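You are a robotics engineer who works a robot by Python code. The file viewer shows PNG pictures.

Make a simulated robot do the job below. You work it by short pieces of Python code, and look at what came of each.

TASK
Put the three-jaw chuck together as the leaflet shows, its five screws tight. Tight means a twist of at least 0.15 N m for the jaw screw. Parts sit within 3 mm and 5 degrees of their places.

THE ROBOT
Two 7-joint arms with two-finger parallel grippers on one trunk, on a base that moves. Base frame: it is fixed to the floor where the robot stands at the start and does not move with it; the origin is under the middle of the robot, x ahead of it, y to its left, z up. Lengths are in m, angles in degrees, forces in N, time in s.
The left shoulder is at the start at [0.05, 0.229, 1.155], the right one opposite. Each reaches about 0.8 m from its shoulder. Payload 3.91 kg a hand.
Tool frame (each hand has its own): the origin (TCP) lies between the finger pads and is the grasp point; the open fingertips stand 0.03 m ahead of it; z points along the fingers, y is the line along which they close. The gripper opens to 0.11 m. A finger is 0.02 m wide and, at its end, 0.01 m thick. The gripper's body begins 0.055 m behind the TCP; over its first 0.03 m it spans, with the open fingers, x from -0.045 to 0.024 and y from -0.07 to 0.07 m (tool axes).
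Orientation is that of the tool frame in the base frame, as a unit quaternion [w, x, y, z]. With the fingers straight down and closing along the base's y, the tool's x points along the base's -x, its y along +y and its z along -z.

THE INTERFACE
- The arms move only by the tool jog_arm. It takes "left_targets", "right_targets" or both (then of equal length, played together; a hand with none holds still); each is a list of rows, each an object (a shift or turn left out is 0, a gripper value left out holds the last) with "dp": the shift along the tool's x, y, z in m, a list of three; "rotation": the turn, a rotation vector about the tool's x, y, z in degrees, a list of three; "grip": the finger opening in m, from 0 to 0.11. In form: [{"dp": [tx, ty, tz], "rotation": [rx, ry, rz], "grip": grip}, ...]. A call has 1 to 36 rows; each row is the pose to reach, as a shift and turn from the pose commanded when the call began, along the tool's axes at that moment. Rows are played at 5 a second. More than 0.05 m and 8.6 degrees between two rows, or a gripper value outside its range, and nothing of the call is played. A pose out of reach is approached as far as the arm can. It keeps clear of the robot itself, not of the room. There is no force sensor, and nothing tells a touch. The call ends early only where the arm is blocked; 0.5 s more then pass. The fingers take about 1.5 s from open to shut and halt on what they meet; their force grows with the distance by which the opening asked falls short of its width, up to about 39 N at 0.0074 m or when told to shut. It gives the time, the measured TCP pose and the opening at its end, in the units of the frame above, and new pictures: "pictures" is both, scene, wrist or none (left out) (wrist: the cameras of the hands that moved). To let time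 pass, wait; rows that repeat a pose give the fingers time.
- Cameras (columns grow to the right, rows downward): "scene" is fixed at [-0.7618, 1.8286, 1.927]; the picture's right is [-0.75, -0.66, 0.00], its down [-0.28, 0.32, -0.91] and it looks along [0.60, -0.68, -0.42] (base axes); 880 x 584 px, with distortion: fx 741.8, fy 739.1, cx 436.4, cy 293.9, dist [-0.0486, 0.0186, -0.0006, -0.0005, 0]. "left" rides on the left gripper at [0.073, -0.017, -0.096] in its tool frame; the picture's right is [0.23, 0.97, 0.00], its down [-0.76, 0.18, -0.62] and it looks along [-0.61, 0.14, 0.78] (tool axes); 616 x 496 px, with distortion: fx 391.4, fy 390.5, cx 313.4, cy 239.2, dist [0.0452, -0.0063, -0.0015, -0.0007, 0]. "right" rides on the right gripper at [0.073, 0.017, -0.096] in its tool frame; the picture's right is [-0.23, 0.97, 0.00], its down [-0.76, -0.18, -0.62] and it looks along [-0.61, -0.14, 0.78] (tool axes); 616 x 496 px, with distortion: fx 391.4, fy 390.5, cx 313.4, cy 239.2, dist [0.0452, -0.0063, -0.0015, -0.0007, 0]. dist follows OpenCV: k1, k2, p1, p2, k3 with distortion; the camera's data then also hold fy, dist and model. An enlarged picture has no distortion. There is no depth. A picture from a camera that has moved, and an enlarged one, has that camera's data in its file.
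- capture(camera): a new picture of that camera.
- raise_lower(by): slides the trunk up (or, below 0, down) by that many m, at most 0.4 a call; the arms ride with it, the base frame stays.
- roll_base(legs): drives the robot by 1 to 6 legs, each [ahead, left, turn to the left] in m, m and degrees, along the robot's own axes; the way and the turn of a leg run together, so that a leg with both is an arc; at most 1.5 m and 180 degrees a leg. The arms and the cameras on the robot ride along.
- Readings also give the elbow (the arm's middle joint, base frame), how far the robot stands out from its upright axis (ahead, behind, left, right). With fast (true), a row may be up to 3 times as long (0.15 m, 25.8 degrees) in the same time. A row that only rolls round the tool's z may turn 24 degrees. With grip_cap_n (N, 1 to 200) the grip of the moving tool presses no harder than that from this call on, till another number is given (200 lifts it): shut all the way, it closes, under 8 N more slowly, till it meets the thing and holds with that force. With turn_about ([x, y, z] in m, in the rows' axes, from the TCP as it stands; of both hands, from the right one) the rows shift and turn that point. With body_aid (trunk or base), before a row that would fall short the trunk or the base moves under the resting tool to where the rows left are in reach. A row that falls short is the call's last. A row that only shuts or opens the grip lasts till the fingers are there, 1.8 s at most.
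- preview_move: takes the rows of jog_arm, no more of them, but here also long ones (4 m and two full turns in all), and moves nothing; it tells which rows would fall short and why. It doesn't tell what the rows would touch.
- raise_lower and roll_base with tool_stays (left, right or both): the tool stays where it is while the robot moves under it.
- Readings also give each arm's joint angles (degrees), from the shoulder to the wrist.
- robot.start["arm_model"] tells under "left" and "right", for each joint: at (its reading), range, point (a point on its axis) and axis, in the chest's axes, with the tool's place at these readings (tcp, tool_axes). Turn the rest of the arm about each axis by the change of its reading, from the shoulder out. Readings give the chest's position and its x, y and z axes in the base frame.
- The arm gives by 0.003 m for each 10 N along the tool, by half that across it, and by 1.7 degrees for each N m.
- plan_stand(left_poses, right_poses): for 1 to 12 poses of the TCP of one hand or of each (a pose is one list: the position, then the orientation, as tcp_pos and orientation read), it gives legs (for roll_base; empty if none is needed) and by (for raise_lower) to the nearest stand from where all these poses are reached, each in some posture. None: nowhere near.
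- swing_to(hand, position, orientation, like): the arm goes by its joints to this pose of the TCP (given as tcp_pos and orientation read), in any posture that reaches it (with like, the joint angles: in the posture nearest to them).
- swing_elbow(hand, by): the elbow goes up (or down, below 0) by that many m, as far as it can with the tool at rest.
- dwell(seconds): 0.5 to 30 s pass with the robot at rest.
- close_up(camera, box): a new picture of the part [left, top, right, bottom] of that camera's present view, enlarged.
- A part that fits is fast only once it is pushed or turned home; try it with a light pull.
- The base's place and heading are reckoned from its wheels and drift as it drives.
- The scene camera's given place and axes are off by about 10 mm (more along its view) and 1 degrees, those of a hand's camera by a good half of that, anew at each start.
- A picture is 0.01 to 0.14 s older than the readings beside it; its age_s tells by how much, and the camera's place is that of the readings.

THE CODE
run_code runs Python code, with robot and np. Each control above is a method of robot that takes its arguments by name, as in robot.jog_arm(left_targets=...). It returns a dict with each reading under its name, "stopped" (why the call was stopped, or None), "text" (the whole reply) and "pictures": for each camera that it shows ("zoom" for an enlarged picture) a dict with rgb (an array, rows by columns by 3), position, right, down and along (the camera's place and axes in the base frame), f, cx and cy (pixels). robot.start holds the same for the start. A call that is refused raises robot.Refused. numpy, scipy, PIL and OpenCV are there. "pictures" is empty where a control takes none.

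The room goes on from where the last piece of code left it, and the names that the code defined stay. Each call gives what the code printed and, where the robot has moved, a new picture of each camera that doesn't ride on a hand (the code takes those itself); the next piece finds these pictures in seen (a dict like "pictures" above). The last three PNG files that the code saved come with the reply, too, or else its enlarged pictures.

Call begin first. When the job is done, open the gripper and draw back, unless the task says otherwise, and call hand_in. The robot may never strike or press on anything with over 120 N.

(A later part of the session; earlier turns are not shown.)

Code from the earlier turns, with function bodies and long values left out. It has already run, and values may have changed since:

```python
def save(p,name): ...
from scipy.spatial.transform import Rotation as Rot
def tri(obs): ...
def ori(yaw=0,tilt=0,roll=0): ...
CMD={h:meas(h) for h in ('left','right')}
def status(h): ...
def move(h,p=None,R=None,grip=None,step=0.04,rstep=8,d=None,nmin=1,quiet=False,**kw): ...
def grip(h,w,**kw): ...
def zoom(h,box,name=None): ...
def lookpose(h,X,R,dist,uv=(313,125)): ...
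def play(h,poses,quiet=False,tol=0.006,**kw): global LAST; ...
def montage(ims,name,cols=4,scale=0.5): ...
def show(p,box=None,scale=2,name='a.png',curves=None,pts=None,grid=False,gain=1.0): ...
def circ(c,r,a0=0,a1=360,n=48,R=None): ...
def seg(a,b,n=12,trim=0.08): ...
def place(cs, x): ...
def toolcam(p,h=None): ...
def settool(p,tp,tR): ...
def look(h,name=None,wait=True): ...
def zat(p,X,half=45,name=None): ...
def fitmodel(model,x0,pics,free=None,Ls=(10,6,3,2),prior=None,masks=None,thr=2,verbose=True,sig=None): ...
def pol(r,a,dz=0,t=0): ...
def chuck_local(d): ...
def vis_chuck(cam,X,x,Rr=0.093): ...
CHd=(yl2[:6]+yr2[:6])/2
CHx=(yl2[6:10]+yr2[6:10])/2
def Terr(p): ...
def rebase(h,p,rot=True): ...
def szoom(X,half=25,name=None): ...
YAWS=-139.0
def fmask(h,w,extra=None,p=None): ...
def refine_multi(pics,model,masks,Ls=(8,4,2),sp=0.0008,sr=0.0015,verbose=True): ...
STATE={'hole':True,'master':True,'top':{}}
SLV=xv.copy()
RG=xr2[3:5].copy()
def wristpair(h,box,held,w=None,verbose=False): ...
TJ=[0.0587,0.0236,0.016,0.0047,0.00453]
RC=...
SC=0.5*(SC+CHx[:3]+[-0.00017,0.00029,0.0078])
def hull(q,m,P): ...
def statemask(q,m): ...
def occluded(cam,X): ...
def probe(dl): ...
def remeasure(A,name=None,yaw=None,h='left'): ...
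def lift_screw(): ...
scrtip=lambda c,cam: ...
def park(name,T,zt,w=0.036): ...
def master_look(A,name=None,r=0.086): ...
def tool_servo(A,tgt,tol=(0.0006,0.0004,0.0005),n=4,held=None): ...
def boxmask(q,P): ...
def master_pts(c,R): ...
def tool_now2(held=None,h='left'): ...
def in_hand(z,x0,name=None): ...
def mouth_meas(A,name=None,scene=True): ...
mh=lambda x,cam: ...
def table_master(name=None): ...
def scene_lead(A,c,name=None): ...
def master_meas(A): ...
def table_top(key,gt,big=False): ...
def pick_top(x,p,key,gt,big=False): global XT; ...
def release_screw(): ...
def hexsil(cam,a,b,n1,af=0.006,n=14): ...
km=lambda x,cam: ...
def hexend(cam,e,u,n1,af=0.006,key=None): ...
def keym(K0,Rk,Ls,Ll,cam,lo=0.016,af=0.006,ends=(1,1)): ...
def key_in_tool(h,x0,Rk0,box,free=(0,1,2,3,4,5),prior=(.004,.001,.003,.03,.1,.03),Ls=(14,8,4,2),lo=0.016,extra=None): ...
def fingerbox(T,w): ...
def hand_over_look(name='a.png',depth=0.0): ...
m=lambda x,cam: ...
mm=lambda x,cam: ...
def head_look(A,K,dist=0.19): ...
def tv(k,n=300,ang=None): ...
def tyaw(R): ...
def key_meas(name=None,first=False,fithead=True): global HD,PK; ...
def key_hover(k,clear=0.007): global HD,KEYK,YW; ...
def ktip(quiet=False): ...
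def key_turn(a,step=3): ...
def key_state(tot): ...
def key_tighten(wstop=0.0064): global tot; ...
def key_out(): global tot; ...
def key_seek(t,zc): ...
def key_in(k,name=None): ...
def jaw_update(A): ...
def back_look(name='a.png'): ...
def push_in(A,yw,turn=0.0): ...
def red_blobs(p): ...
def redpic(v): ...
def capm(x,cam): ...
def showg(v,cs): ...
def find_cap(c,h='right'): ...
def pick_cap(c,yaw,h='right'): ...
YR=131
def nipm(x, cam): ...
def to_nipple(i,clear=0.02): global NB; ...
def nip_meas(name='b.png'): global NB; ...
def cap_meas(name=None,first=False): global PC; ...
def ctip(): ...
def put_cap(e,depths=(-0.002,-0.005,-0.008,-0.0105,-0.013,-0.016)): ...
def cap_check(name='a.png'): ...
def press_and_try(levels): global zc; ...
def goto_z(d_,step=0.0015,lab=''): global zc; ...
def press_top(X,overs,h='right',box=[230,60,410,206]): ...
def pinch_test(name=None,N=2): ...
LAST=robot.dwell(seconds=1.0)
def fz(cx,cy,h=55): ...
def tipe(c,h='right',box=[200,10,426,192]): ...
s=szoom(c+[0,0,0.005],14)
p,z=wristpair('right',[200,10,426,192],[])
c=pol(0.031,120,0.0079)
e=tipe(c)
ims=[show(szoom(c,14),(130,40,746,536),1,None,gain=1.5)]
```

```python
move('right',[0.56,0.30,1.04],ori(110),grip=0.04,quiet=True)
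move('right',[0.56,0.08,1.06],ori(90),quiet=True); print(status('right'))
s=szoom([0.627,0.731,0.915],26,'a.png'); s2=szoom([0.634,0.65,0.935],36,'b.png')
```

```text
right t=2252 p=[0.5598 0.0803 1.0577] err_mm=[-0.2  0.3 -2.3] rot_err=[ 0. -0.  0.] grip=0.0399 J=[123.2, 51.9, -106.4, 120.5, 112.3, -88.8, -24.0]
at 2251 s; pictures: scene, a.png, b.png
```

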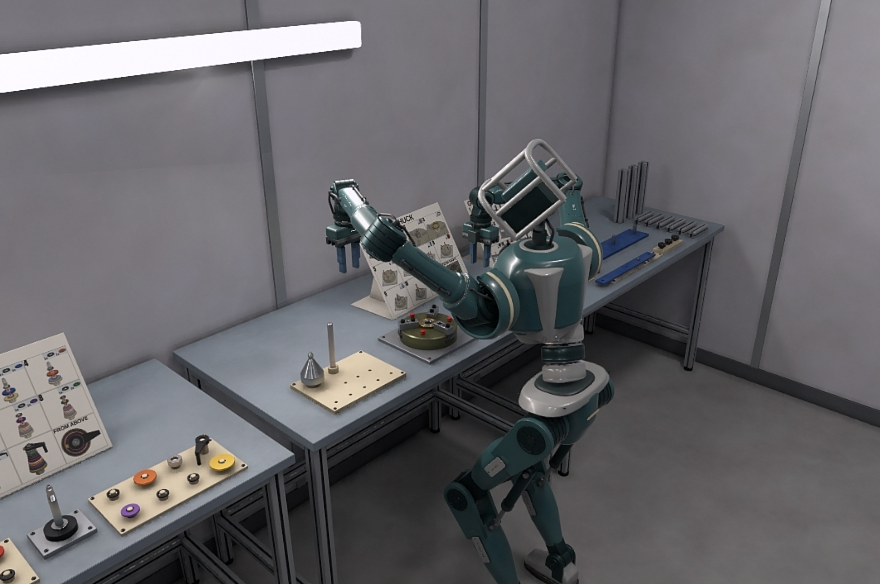

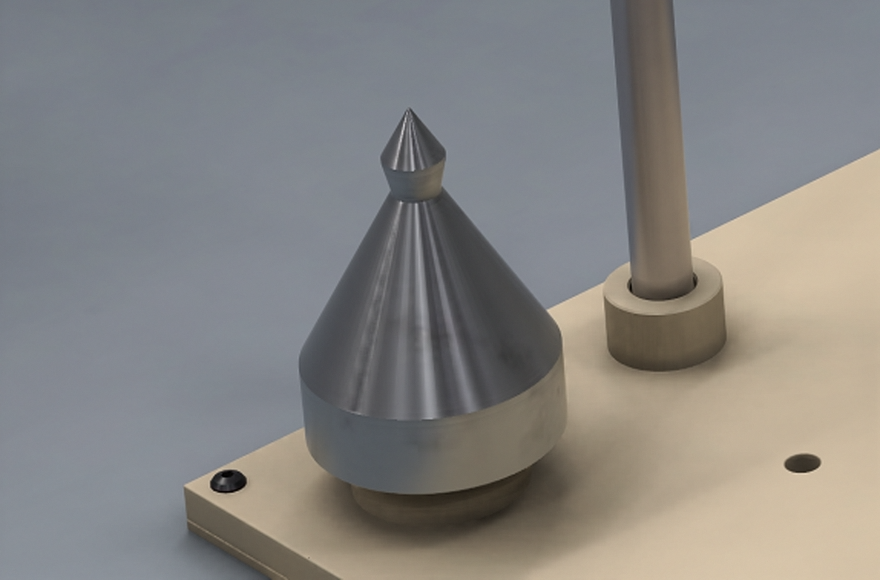

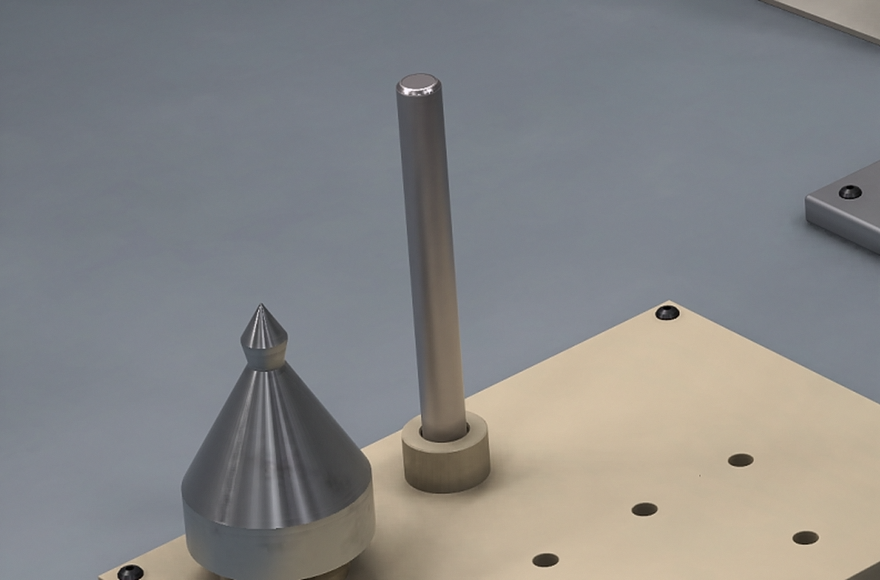

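```python
move('left',[0.60,0.70,1.16],ori(-2),grip=0.04,quiet=True)
R=ori(-2); tgt=lookpose('left',[0.627,0.731,0.92],R,0.245,(313,100)); print(tgt)
move('left',tgt,R)
p=look('left'); z=zat(p,[0.627,0.731,0.92],80); s=szoom([0.627,0.731,0.915],24)
CP=(p,z,s)
montage([show(p,None,1,None,gain=1.3),show(z,None,1,None,gain=1.3)],'a.png',2,1); save(s['rgb'],'b.png')
```

```text
[0.6231 0.7288 1.0575]
left t=2254 p=[0.6223 0.7294 1.0595] err_mm=[-0.8  0.6  2. ] rot_err=[0.24 0.34 0.17] grip=0.0395 J=[134.4, 70.4, -127.0, 90.4, 103.6, -95.8, 13.8]
at 2254 s; pictures: scene, a.png, b.png
```

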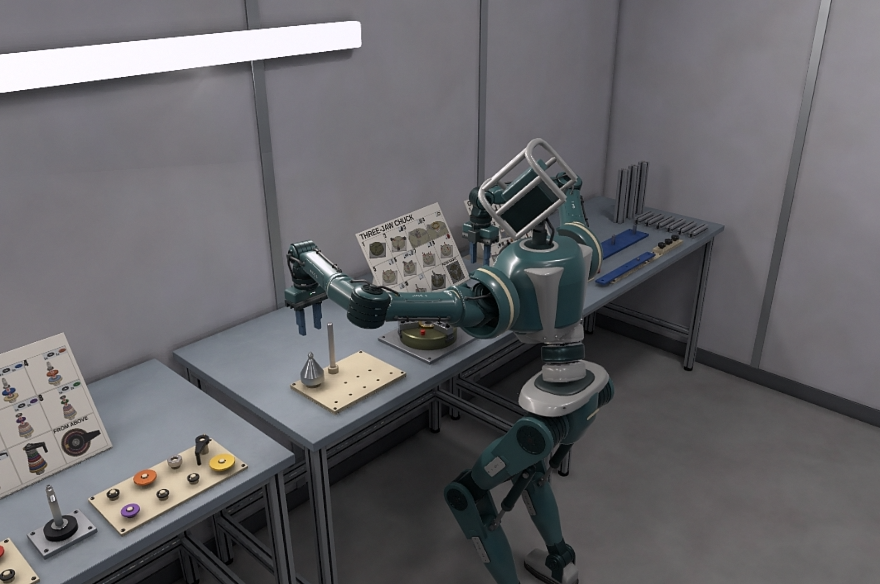

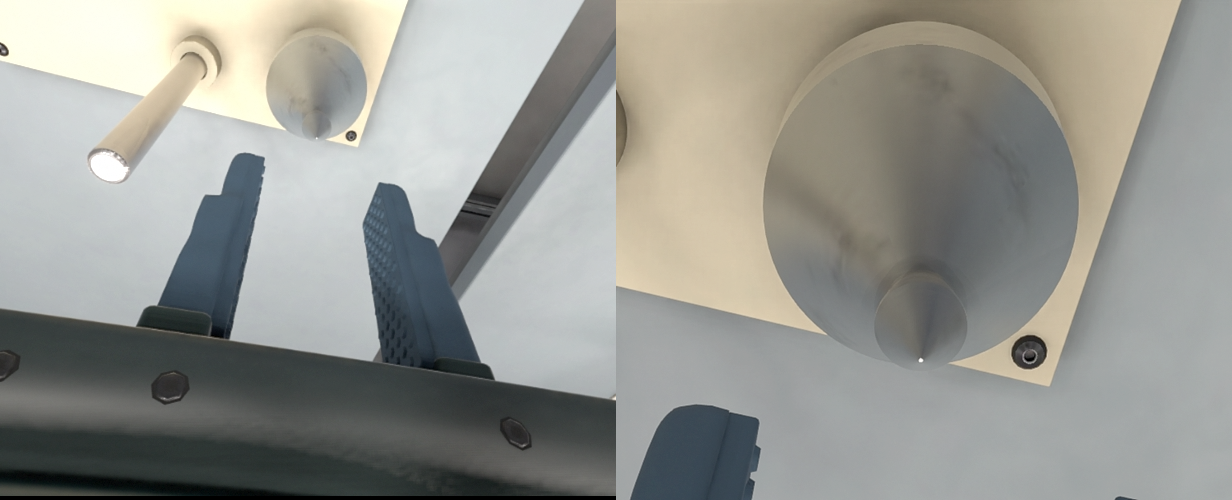

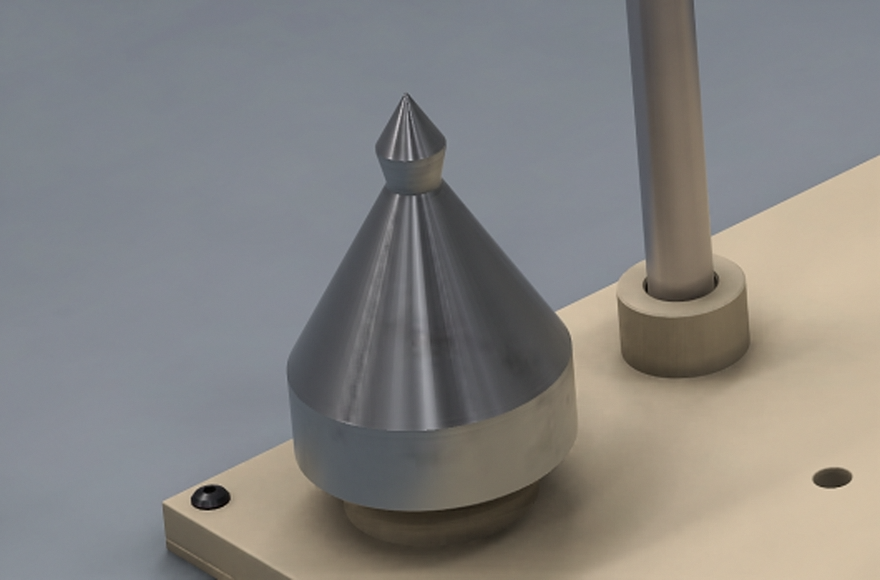

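```python
p,z,s=CP
tip=tri([(z,(920.5-616,359.5)),(s,(406,93))]); print('tip',tip)
tip=np.array(tip[0] if isinstance(tip,tuple) else tip)
# cone: x=[cx,cy,z0,ax,ay, R,hc, rn,hn, rk,hk, ht]
def frustum_sil(cam,c,a,h0,r0,h1,r1,n=10,f0=0.1,f1=0.9):
    v=cam['position']-(c+a*h0); hz=v@a; vr=v-a*hz; d=np.linalg.norm(vr); u=vr/d; w=np.cross(a,u)
    m=(r1-r0)/(h1-h0); k=(r0+m*hz)/d
    if abs(k)>=1: return []
    out=[]
    for sg in (1,-1):
        e=k*u+sg*np.sqrt(1-k*k)*w; A=c+a*h0+r0*e; B=c+a*h1+r1*e
        out.append(seg(A+(B-A)*f0,A+(B-A)*f1,n,0))
    return out
def aarc(cam,c,a,r,half,n=24,far=False):
    v=cam['position']-c; u=v-a*(v@a); u/=np.linalg.norm(u); w=np.cross(a,u)
    t=np.radians(np.linspace(-half,half,n)+(180 if far else 0)); return c+r*(np.outer(np.cos(t),u)+np.outer(np.sin(t),w))
def conem(x,cam):
    c=np.array(x[:3]); a=np.array([x[3],x[4],1.]); a/=np.linalg.norm(a); R_,hc,rn,hn,rk,hk,ht=x[5:12]
    if cam.get('hand')=='scene' or cam.get('side'):
        return [aarc(cam,c,a,R_,75,30),aarc(cam,c+a*hc,a,R_,75,30),aarc(cam,c+a*hk,a,rk,70,12),aarc(cam,c+a*hn,a,rn,60,10)]+frustum_sil(cam,c,a,0,R_,hc,R_,6)+frustum_sil(cam,c,a,hc,R_,hn,rn,14)+frustum_sil(cam,c,a,hk,rk,ht,0,8)+frustum_sil(cam,c,a,hn,rn,hk,rk,4,0.35,0.85)
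    return [aarc(cam,c,a,R_,55,24),aarc(cam,c+a*hc,a,R_,140,60),aarc(cam,c+a*hk,a,rk,150,30)]
x0=[tip[0],tip[1],tip[2]-0.089,0,0,0.032,0.02,0.0065,0.067,0.008,0.075,0.089]
x=fitmodel(conem,x0,[z,s],Ls=(16,10,6,3,2),free=[0,1,2,5,6,7,8,9,10,11]); print(np.round(x*1000,2))
x=fitmodel(conem,x,[z,s],Ls=(4,3,2)); print(np.round(x*1000,2))
CX=x.copy()
montage([show(z,None,1,None,conem(x,z),gain=1.0),show(s,(150,60,766,560),1,None,conem(x,s),gain=1.3)],'a.png',2,1.2)
```

```text
tip (array([0.6304, 0.7312, 0.9648]), [0.001, 0.001])
fit: n 127 median px 0.54 inl 0.76
[630.35 731.58 875.93   0.     0.    33.08  21.1    5.25  66.04   7.32  76.11  88.86]
fit: n 161 median px 0.11 inl 0.93
[630.6  732.31 875.52   2.56  -2.17  32.21  21.05   6.22  66.94   7.84  76.8   90.52]
at 2254 s; pictures: a.png
```

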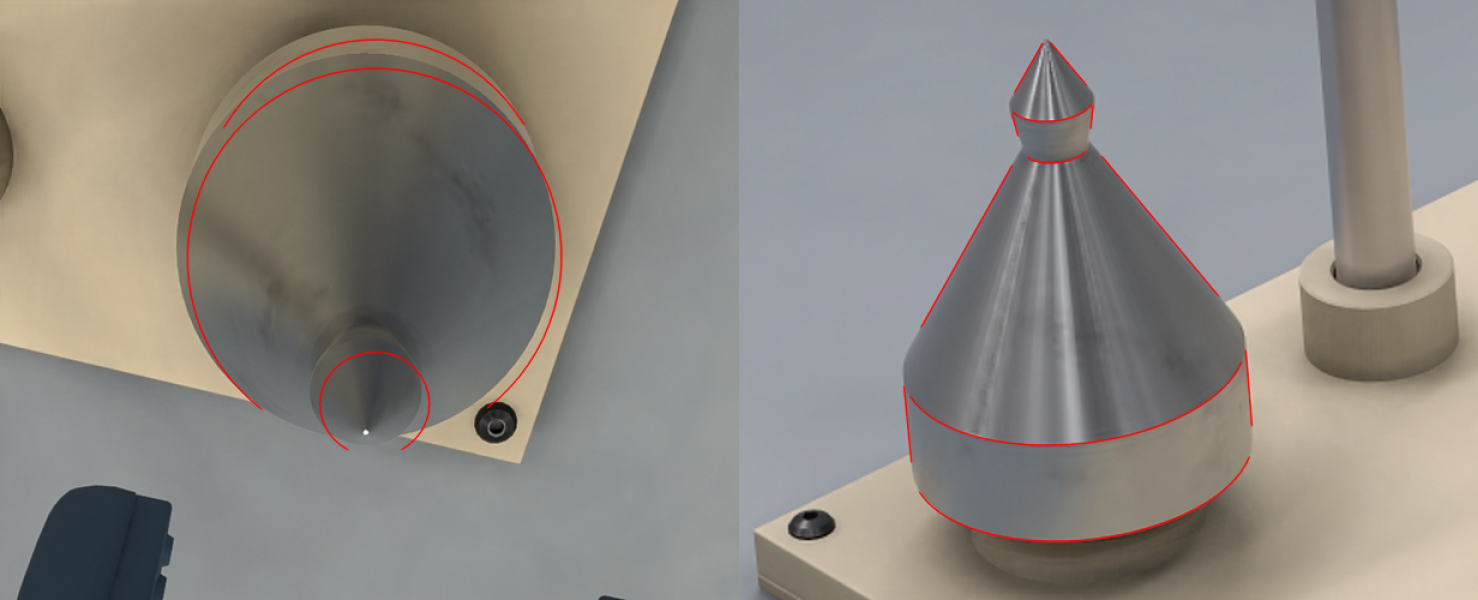

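```python
CS=CX[5:].copy()
xw=fitmodel(conem,np.r_[0.6295,0.7305,0.8755,0,0,CS],[z],free=[0,1],Ls=(20,12,6,3,2)); print(xw[:3])
xw=fitmodel(conem,xw,[z],free=[0,1,2],Ls=(3,2)); print(xw[:3])
xw[2]=0.8755
xw=fitmodel(conem,xw,[z],free=[0,1],Ls=(6,3,2)); print(xw[:3])
rebase('left',p)
K=xw[:3]+[0,0,CS[5]]
move('left',K+[0,0,0.0305+0.02],ori(-2),grip=0.04,step=0.012)
p=look('left'); z=zoom('left',[190,0,450,210]); settool(z,*p['T']); s=szoom(K,16)
fm=fmask('left',LAST['left_grip_width'],None,z)
x2=fitmodel(conem,xw,[z],free=[0,1],Ls=(12,6,3,2),masks=[fm]); print(x2[:3],'knob in tool',np.round(p['T'][1].T@(x2[:3]+[0,0,CS[5]]-p['T'][0])*1000,2))
montage([show(z,None,1,None,conem(x2,z),gain=1.0),show(s,(150,60,766,560),1,None,conem(CX,s),gain=1.3)],'a.png',2,1.2)
```

```text
fit: n 105 median px 0.43 inl 0.69
[0.6288 0.7303 0.8755]
fit: n 109 median px 0.11 inl 0.98
[0.6284 0.7303 0.8774]
fit: n 105 median px 0.43 inl 0.69
[0.6288 0.7303 0.8755]
left t=2256 p=[0.6272 0.7304 1.0023] err_mm=[-1.6  0.1 -0.5] rot_err=[0.23 0.23 0.17] grip=0.0395 J=[124.4, 72.3, -123.8, 91.9, 99.7, -89.2, 14.3]
fit: n 100 median px 0.32 inl 0.75
[0.6279 0.7299 0.8755] knob in tool [-1.06  0.11 50.01]
at 2256 s; pictures: scene, a.png
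```

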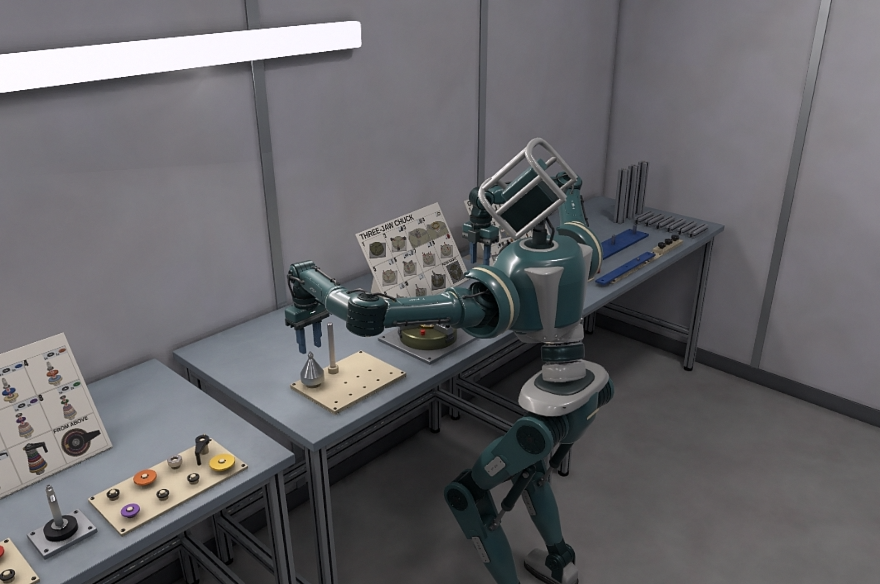

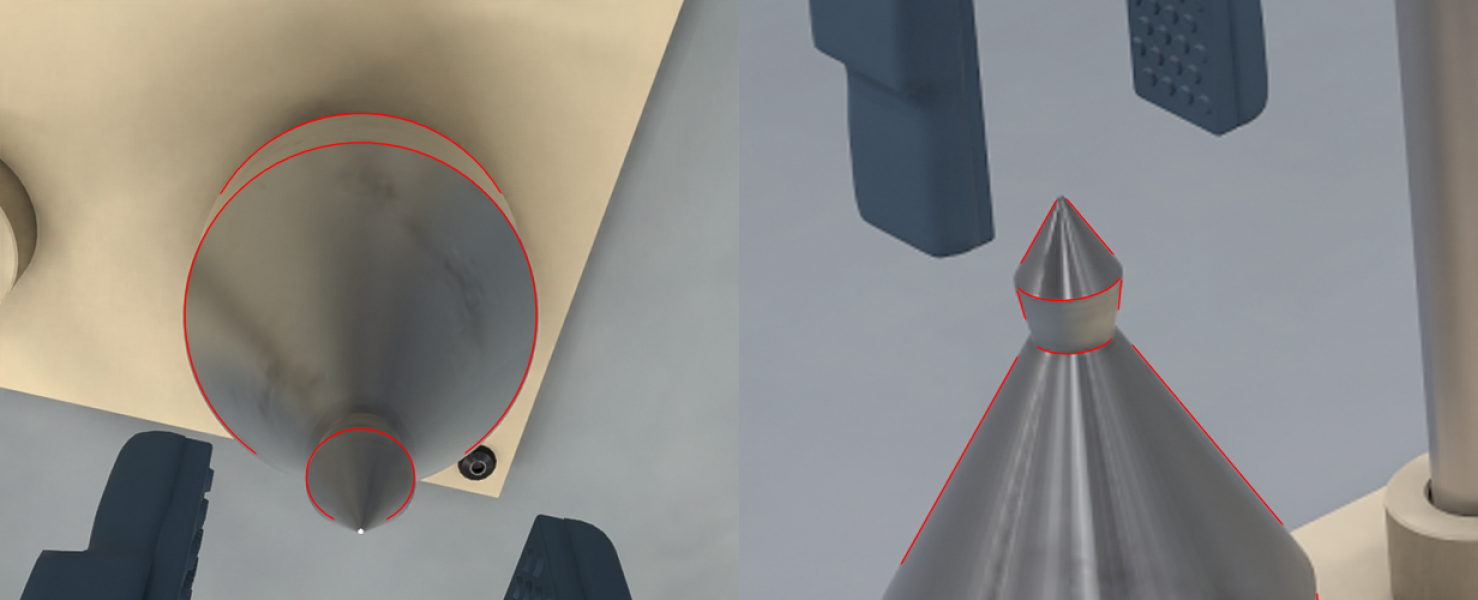

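```python
def knob_tool(x0,name=None,Ls=(10,6,3,2)):
    p=look('left'); z=zoom('left',[170,0,480,250]); settool(z,*p['T'])
    fm=fmask('left',LAST['left_grip_width'],None,z)
    x2=fitmodel(conem,x0,[z],free=[0,1],Ls=Ls,masks=[fm],verbose=False); x2=fitmodel(conem,x2,[z],free=[0,1,2],Ls=(3,2),masks=[fm])
    k=p['T'][1].T@(x2[:3]+[0,0,CS[5]]-p['T'][0]); print(x2[:3],'knob in tool',np.round(k*1000,2))
    s=szoom(K,16)
    if name: montage([show(z,None,1,None,conem(x2,z),gain=1.0),show(s,(150,40,766,540),1,None,gain=1.3)],name,2,1.2)
    return x2,k,p
move('left',d=[0.0007,0,-0.027],step=0.006)
x2,k,p=knob_tool(x2,'a.png')
```

```text
left t=2258 p=[0.6291 0.7298 0.9765] err_mm=[-0.4 -0.5  0.7] rot_err=[0.24 0.34 0.17] grip=0.0395 J=[119.3, 72.8, -121.7, 92.3, 98.1, -86.5, 14.7]
fit: n 102 median px 0.09 inl 0.98
[0.6276 0.7307 0.8776] knob in tool [ 1.02  1.01 20.96]
at 2258 s; pictures: scene, a.png
```

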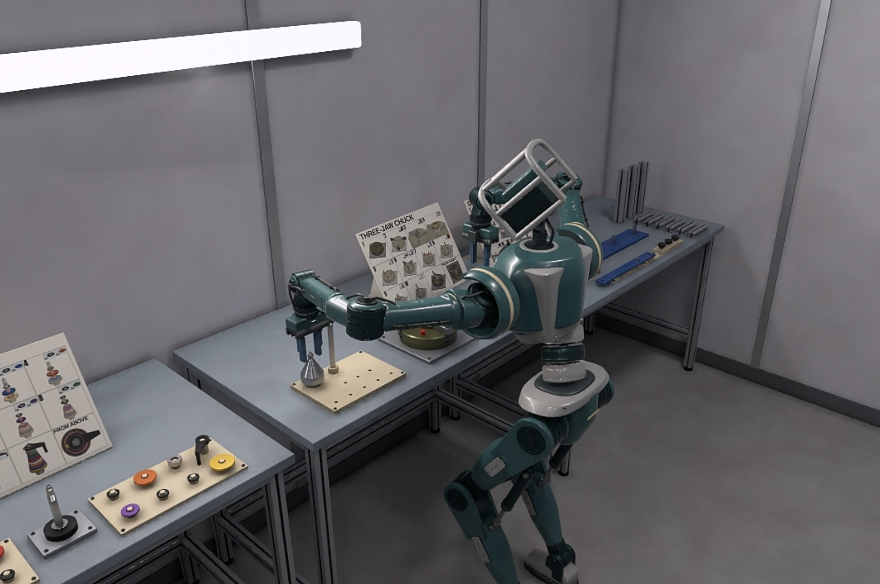

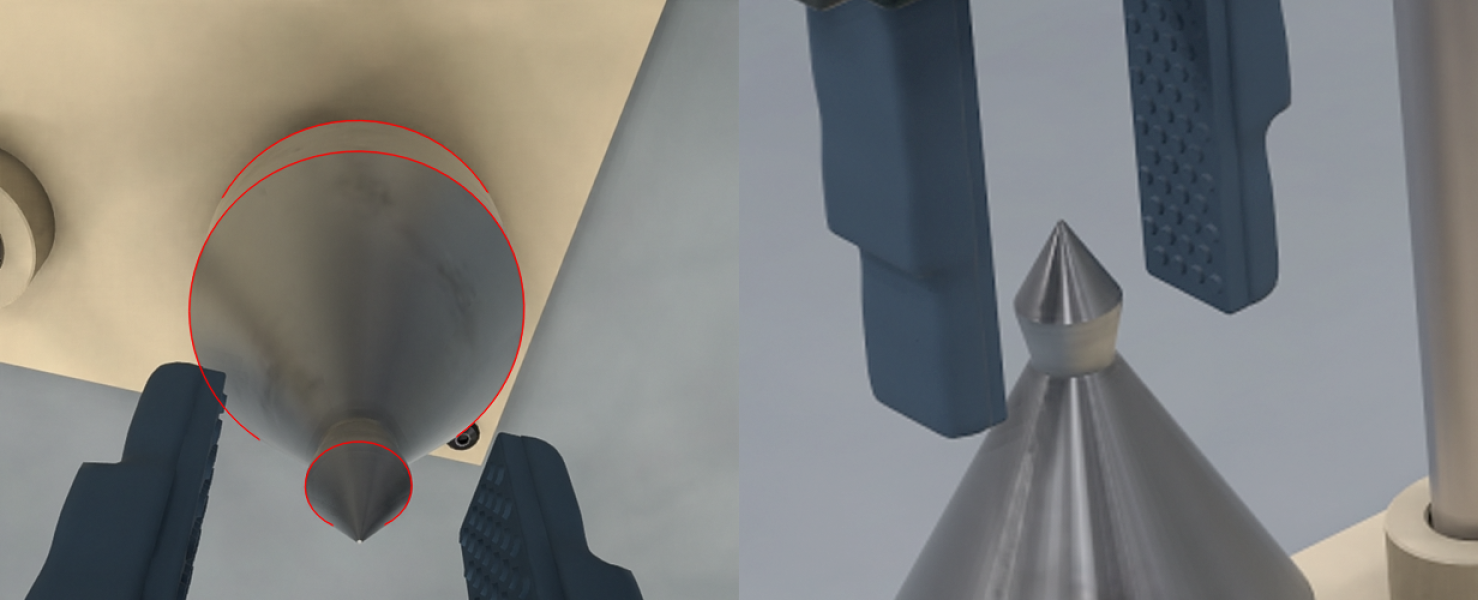

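```python
move('left',d=[-0.0007,0.0008,-0.0015],step=0.002)
grip('left',0.018,quiet=True)
r=grip('left',0.0,grip_cap_n=200); r=robot.dwell(seconds=0.6); print(r['left_grip_width'])
s0=szoom([0.63,0.732,0.915],24)
move('left',d=[0,0,0.006],step=0.0015,tol=0.012); r=robot.dwell(seconds=1.0); print(r['left_grip_width'],r['left_tcp_pos'])
s1=szoom([0.63,0.732,0.915],24)
montage([show(s0,(150,0,700,584),1,None,gain=1.3),show(s1,(150,0,700,584),1,None,gain=1.3)],'a.png',2,1)
```

```text
left t=2259 p=[0.6296 0.7302 0.9745] err_mm=[ 0.8 -0.9  0.2] rot_err=[0.23 0.23 0.17] grip=0.0395 J=[119.2, 72.9, -121.7, 92.3, 98.0, -86.3, 14.6]
left t=2260 p=[0.6286 0.7302 0.9751] err_mm=[-0.2 -0.9  0.8] rot_err=[-0.35 -0.11  0.05] grip=0.0146 J=[119.2, 73.2, -121.6, 92.3, 98.2, -86.0, 14.3]
0.0146
left t=2262 p=[0.6293 0.7305 0.9766] err_mm=[ 0.5 -0.6 -3.7] rot_err=[-0.23  0.    0.05] grip=0.0146 J=[119.3, 73.2, -121.3, 92.3, 98.2, -86.5, 14.4]
0.0146 [0.6295, 0.7305, 0.9766]
at 2263 s; pictures: scene, a.png
```

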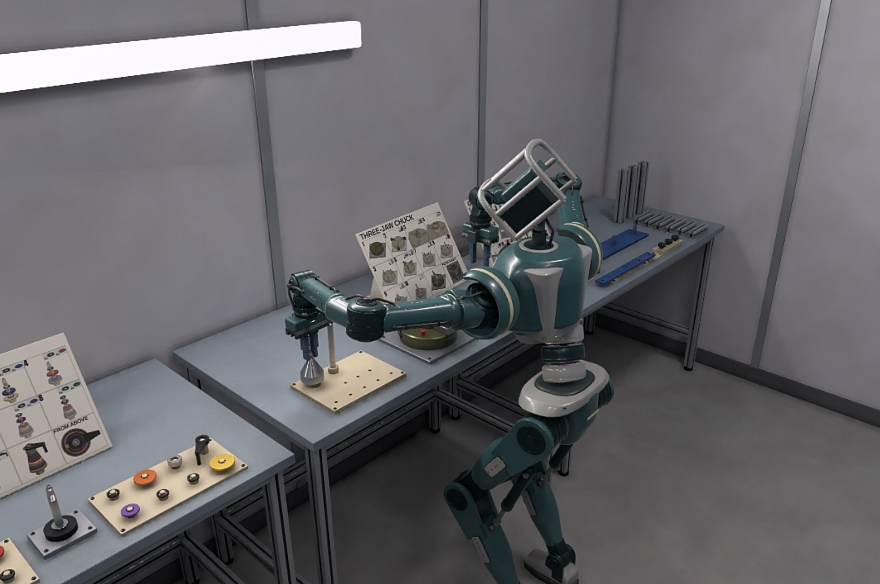

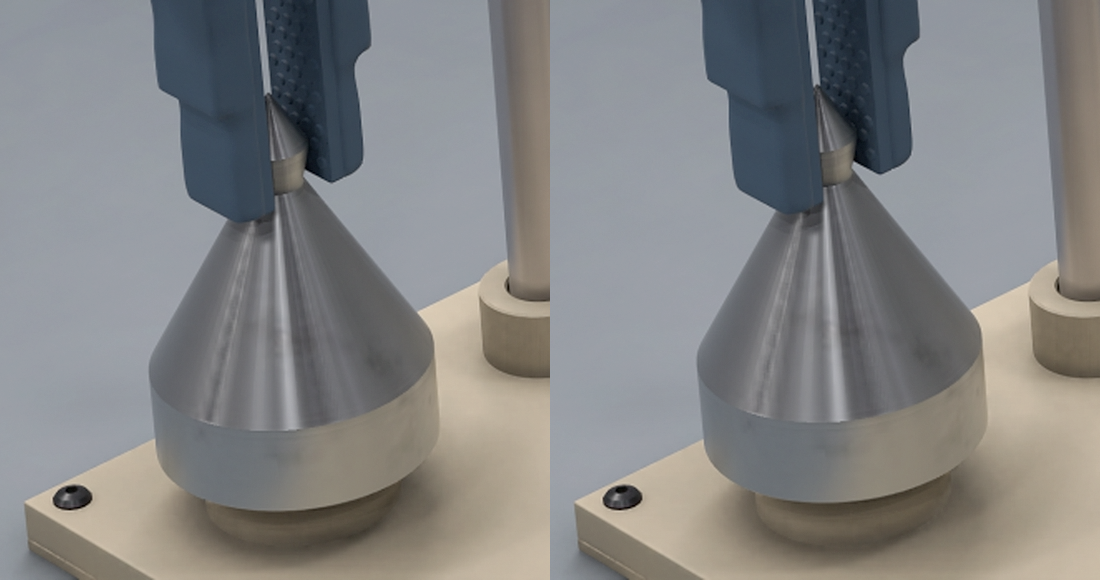

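```python
def cone_tool(x0,Ls=(8,5,3,2),name=None,ret=False):
    "the cone in the tool's frame (axis: the tool's -z), from the wrist camera"
    z=zoom('left',[170,0,480,250]); tc=toolcam(z,'left'); tc['hand']='left'
    fm=fmask('left',LAST['left_grip_width'],None,z)
    def m(x,cam):
        k=np.array(x[:3]); a=np.array([x[3],x[4],-1.]); a/=np.linalg.norm(a); c=k-a*CS[5]
        return [aarc(cam,c,a,CS[0],55,24),aarc(cam,c+a*CS[1],a,CS[0],140,60),aarc(cam,k,a,CS[4],60,14)]
    x=fitmodel(m,x0,[tc],Ls=Ls,masks=[fm],prior=[.002,.0005,.002,.05,.05],verbose=False)
    print('knob in tool',np.round(x[:3]*1000,2),'lean deg',np.round(np.degrees(x[3:]),2))
    if name: show(tc,None,1.3,name,m(x,tc))
    return x
move('left',d=[0,0,0.004],step=0.0015,tol=0.012)
KT=cone_tool([0.001,0,0.0205,0,0],Ls=(12,8,5,3,2),name='a.png')
r=robot.dwell(seconds=8); KT2=cone_tool(KT); print(r['left_grip_width'])
s1=szoom([0.63,0.732,0.915],24); show(s1,(150,0,700,584),1,'b.png',gain=1.3);
```

```text
left t=2264 p=[0.6286 0.7301 0.983 ] err_mm=[-0.2 -1.  -1.3] rot_err=[-0.23 -0.11  0.05] grip=0.0146 J=[119.9, 73.3, -120.7, 92.4, 98.3, -87.7, 14.5]
knob in tool [ 0.66 -0.1  19.5 ] lean deg [ 0.09 -0.17]
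knob in tool [ 0.68 -0.12 19.47] lean deg [ 0.1  -0.19]
0.0146
at 2272 s; pictures: scene, a.png, b.png
```

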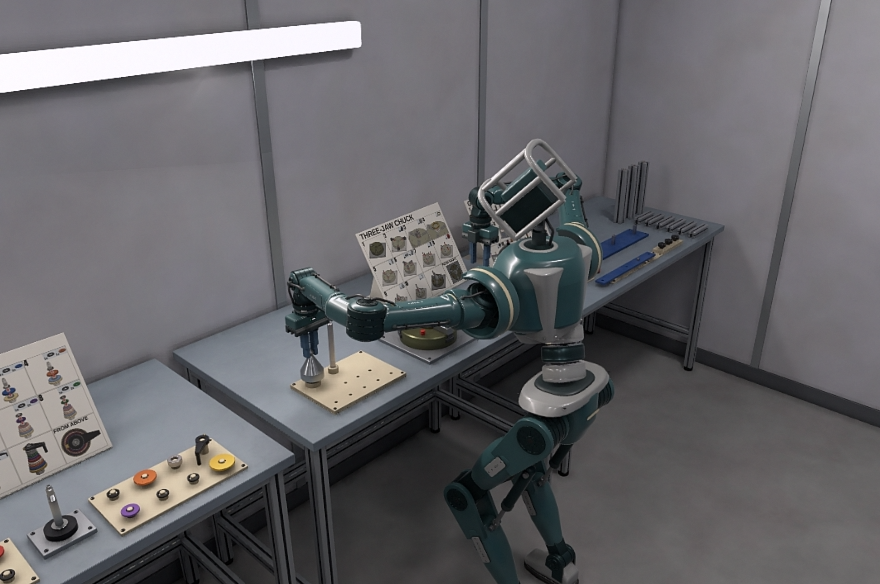

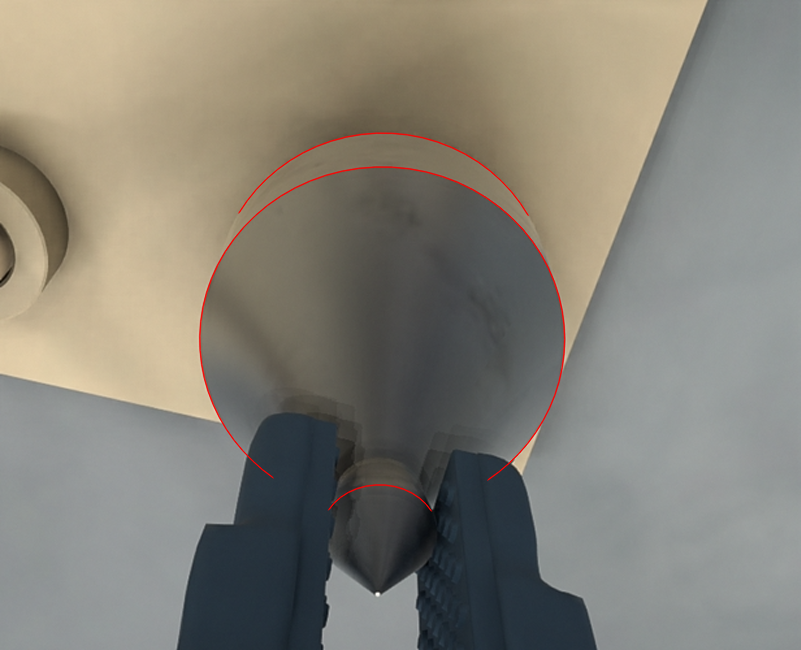

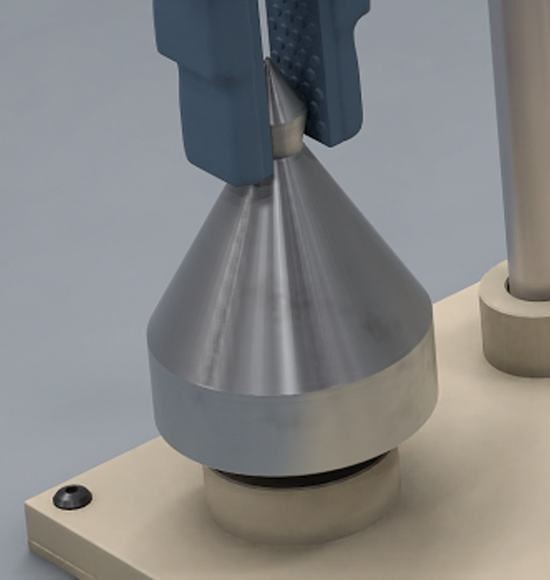

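```python
move('left',d=[0,0,0.045],step=0.005,tol=0.012)
s1=szoom([0.63,0.732,0.94],30)
KT2=cone_tool(KT)
show(s1,(150,0,700,584),1,'a.png',gain=1.5);
```

```text
left t=2274 p=[0.6287 0.7303 1.0286] err_mm=[-0.1 -0.8 -0.7] rot_err=[-0.23 -0.11  0.05] grip=0.0146 J=[123.3, 72.4, -117.1, 90.9, 99.8, -94.5, 14.3]
knob in tool [ 0.68 -0.2  19.48] lean deg [ 0.18 -0.33]
at 2274 s; pictures: scene, a.png
```

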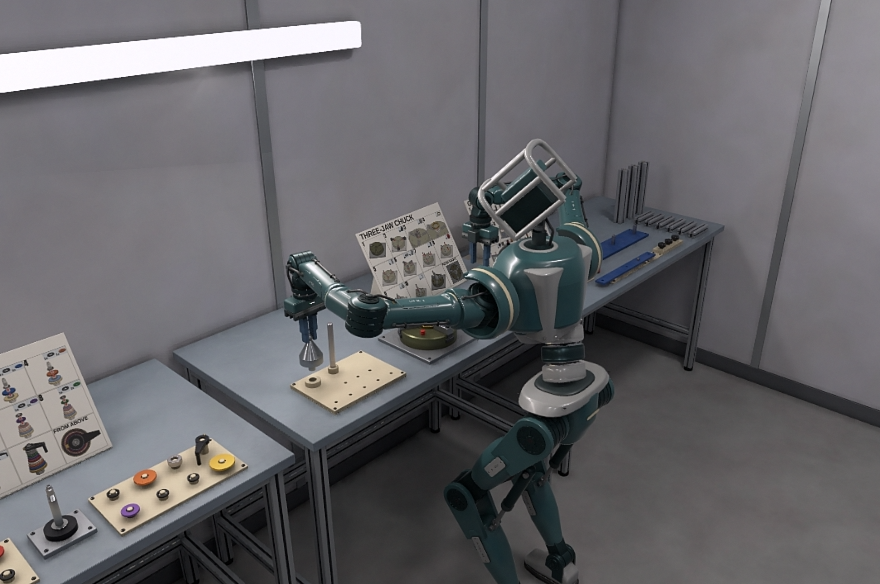

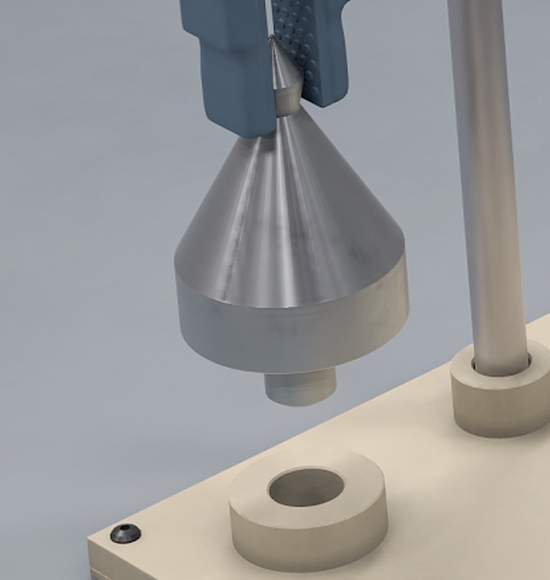

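```python
xs=fitmodel(conem,np.r_[CX[:3]+[-0.001,0,0.0535],0,0,CS],[s1],free=[0,2,3],Ls=(12,8,5,3,2)); print(np.round(xs[:5]*1000,2))
def stubm(y,cam,x=None):
    x=xs if x is None else x
    c=np.array(x[:3]); a=np.array([x[3],x[4],1.]); a/=np.linalg.norm(a)
    return frustum_sil(cam,c,a,-0.015,y[0],-y[1]+0.002,y[0],6)+[aarc(cam,c-a*y[1],a,y[0]-0.0006,60,14)]
ST=fitmodel(stubm,[0.0098,0.023],[s1],Ls=(10,6,3,2)); print(ST)
show(s1,(250,250,650,480),3,'a.png',stubm(ST,s1)+conem(xs,s1),gain=1.3)
def smooth(h,pts,R1=None,v=0.014,tol=0.012):
    "an eased move along a polyline, turning to R1 on the way"
    p0,R0_=CMD[h]; P=np.vstack([p0]+[np.array(q,float) for q in pts]); d=np.r_[0,np.cumsum(np.linalg.norm(np.diff(P,axis=0),axis=1))]
    rv=np.zeros(3) if R1 is None else Rot.from_matrix(R1@R0_.T).as_rotvec()
    n=int(max(3,np.ceil(d[-1]/v*1.57),np.ceil(np.degrees(np.linalg.norm(rv))/7*1.57))); u=(1-np.cos(np.pi*np.arange(1,n+1)/n))/2
    return play(h,[(np.array([np.interp(k*d[-1],d,P[:,j]) for j in range(3)]),Rot.from_rotvec(rv*k).as_matrix()@R0_,None) for k in u],tol=tol)
smooth('left',[[0.545,0.735,1.05]])
KT2=cone_tool(KT)
smooth('left',[[0.53,0.55,1.075]])
KT2=cone_tool(KT)
```

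```text
fit: n 122 median px 0.17 inl 0.98
[628.83 732.31 932.2   -5.27   0.  ]
fit: n 22 median px 0.22 inl 1.0
[0.0101 0.0244]
left t=2277 p=[0.5446 0.7343 1.0489] err_mm=[-0.4 -0.7 -1.1] rot_err=[-0.23 -0.11  0.05] grip=0.0146 J=[129.1, 87.7, -111.5, 107.1, 96.9, -106.2, 17.9]
knob in tool [ 0.7  -0.16 19.48] lean deg [ 0.22 -0.29]
left t=2281 p=[0.529  0.5478 1.0761] err_mm=[-1.  -2.2  1.1] rot_err=[-0.23 -0.11  0.05] grip=0.0146 J=[132.6, 67.1, -111.5, 124.7, 113.3, -95.8, 53.5]
knob in tool [ 0.69 -0.18 19.44] lean deg [ 0.21 -0.31]
at 2281 s; pictures: scene, a.png
```

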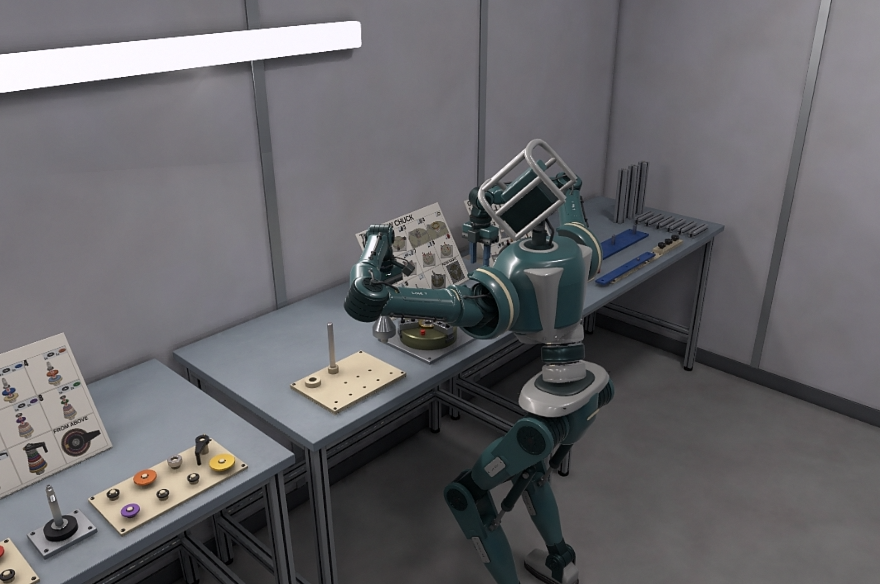

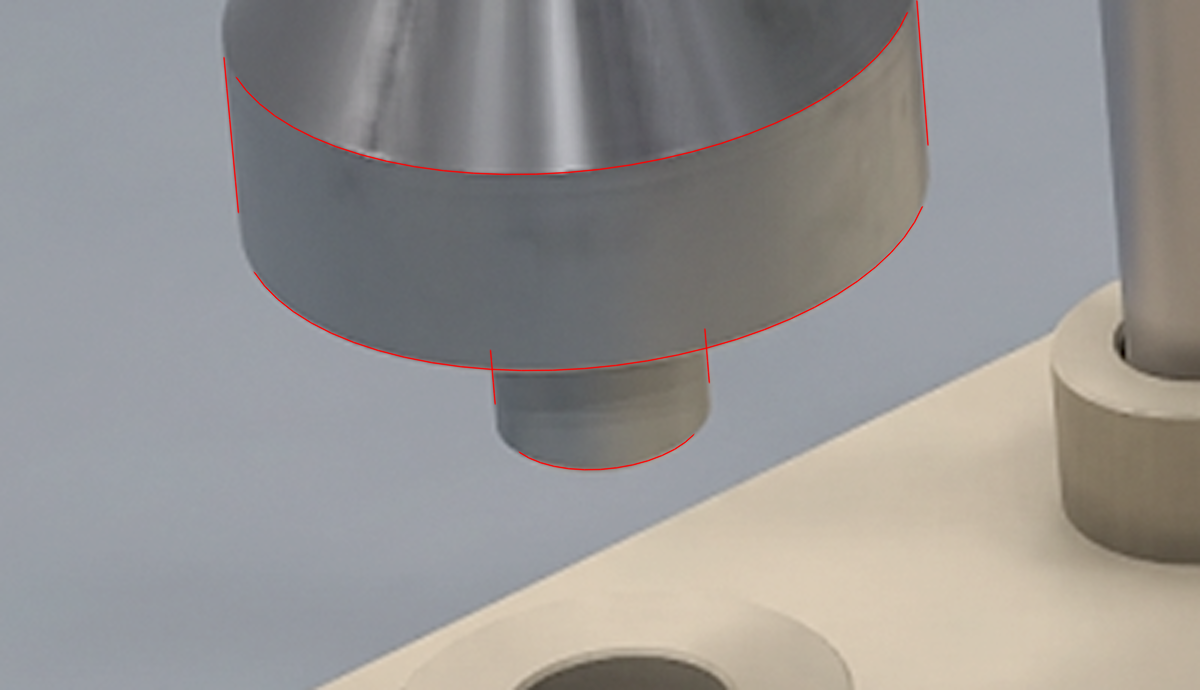

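```python
smooth('left',[[0.56,0.42,1.08]],ori(-50))
KT2=cone_tool(KT)
smooth('left',[[SC[0],SC[1],1.075]],ori(YAWS))
KT2=cone_tool(KT,name='a.png')
s=szoom([SC[0],SC[1],0.96],30,'b.png')
```

```text
left t=2285 p=[0.5595 0.4189 1.0805] err_mm=[-0.5 -1.1  0.5] rot_err=[-0.06  0.15  0.2 ] grip=0.0146 J=[123.5, 41.5, -103.2, 116.2, 116.5, -88.1, 21.2]
knob in tool [ 0.68 -0.15 19.39] lean deg [ 0.18 -0.27]
left t=2289 p=[0.5719 0.314  1.0756] err_mm=[ 0.4 -3.5  0.6] rot_err=[-0.29  0.13 -0.04] grip=0.0146 J=[112.6, 23.3, -92.1, 105.4, 111.9, -90.9, -57.4]
knob in tool [ 0.7  -0.21 19.4 ] lean deg [ 0.15 -0.36]
at 2289 s; pictures: scene, a.png, b.png
```

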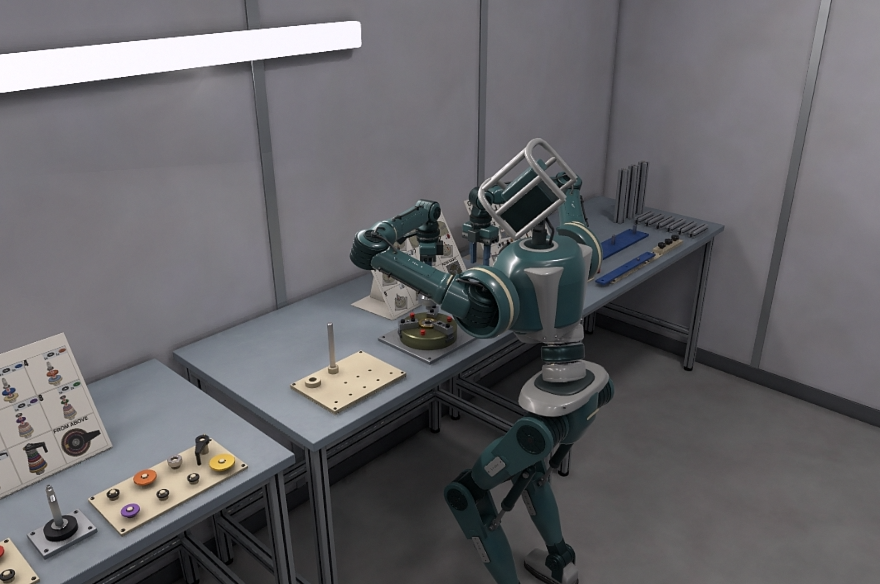

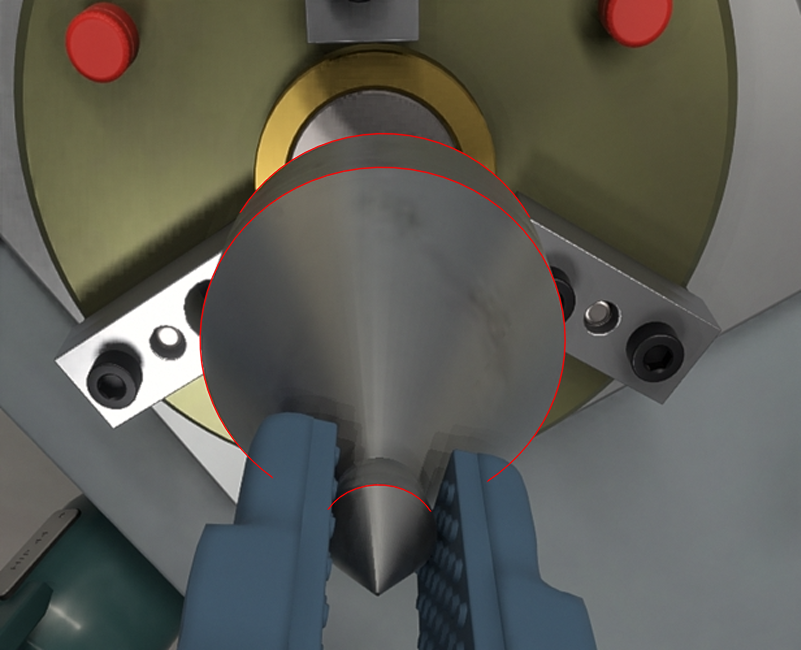

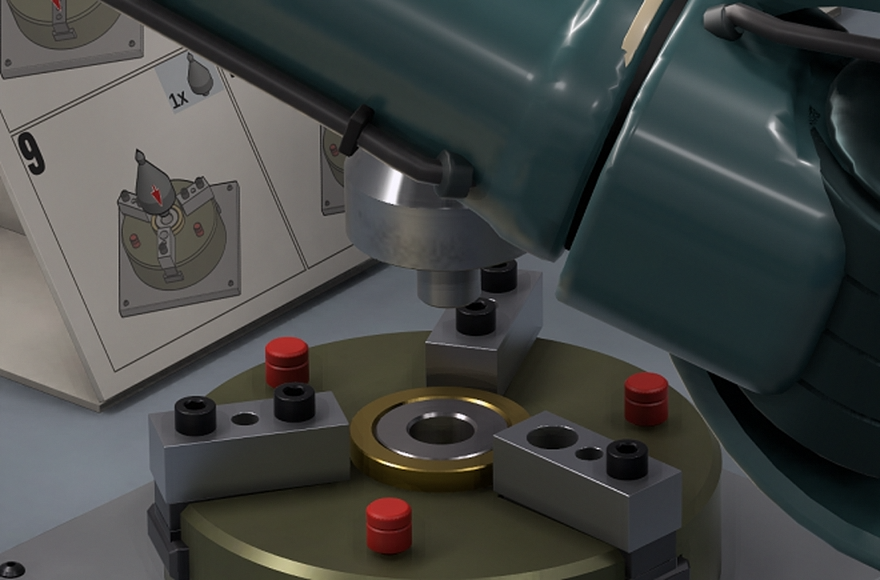

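```python
heldK=[((-0.034,0.034),(-0.034,0.034),(0.074,0.098)),((-0.012,0.012),(-0.012,0.012),(0.004,0.08))]
BORE=np.array([SC[0],SC[1],0.9093])
def kmask(q,x,T):
    m=fmask('left',LAST['left_grip_width'],None,q); tp,tR=T
    k=np.array(x[:3]); a=np.array([x[3],x[4],-1.]); c=k-a*CS[5]
    P=np.vstack([circ(c,CS[0]+0.0012),circ(c+a*CS[1],CS[0]+0.0012),circ(k,0.009),[c+a*CS[6]]])
    hull(q,m,P@tR.T+tp); return statemask(q,m)
def cone_meas(name=None):
    global KT2,KW
    p=look('left'); z=zoom('left',[190,0,438,200]); settool(z,*p['T'])
    KT2=cone_tool(KT2,Ls=(5,3,2))
    def mdl(cam):
        cs=place(chuck_local(CHd),CHx); ok=vis_chuck(cam,np.vstack(cs),CHx); ok[:130]=False
        ex=[circ(RC,RG[0],n=50),circ(RC,RG[1],n=40)]
        for A_,x in STATE['top'].items():
            ex+=place([circ([0,0,0],TJ[4],n=20)],x)+place([seg([-0.029,s_*0.0119,0],[0.027,s_*0.0119,0],8) for s_ in (1,-1)],x)
        cs=cs+ex; ok=np.r_[ok,np.ones(sum(len(c) for c in ex),bool)]
        return cs,ok&~occluded(cam,np.vstack(cs))
    refine_multi([p,z],mdl,[kmask(q,KT2,p['T']) for q in (p,z)],verbose=False)
    tp,tR=p['T']; a=tR@np.array([KT2[3],KT2[4],-1.]); a/=np.linalg.norm(a); c=tp+tR@KT2[:3]-a*CS[5]
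    s=szoom(BORE+[0,0,0.022],14)
    x0=np.r_[c,a[0]/a[2],a[1]/a[2],CS]
    def m(x,cam):
        cs=conem(x,cam)
        if cam.get('hand')=='scene':
            cs=[cs[0],cs[1]]+cs[4:6]
            if x[2]-ST[1]>BORE[2]: cs+=stubm(ST,cam,x)
        else: cs=cs[:2]
        return cs
    x=fitmodel(m,x0,[z,s],free=[0,1,2],Ls=(10,6,3,2),masks=[fmask('left',LAST['left_grip_width'],None,z),None],verbose=False); KW=x
    e=x[:3]-a*ST[1]-BORE
    print('stub end vs bore',np.round(e*1000,2),'by wrist',np.round((c-a*ST[1]-BORE)*1000,2),'lean',np.round(np.degrees(a[:2]),2),'err',Terr(p)[0])
    if name: montage([show(z,None,1,None,m(x,z)+mdl(z)[0][-11:],gain=1.3),show(s,(130,40,746,536),1,None,m(x,s)+[circ(BORE,SLV[6])],gain=1.5)],name,2,1.2)
    return e
move('left',d=[0,0.002,-0.033],step=0.005,tol=0.012)
e=cone_meas('a.png'); print(SLV)
```

```text
left t=2291 p=[0.5705 0.3175 1.0423] err_mm=[-1.  -2.   0.3] rot_err=[-0.29  0.13 -0.04] grip=0.0146 J=[109.3, 24.2, -94.1, 108.1, 108.1, -88.1, -56.2]
knob in tool [ 0.73 -0.23 19.32] lean deg [ 0.17 -0.35]
stub end vs bore [-0.51 -1.21 12.59] by wrist [-0.46 -1.1  13.  ] lean [0.02 0.64] err [-0.79 -2.53  0.83]
[0.5708 0.3147 0.9024 0.0213 0.032  0.0208 0.0114]
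at 2291 s; pictures: scene, a.png
```

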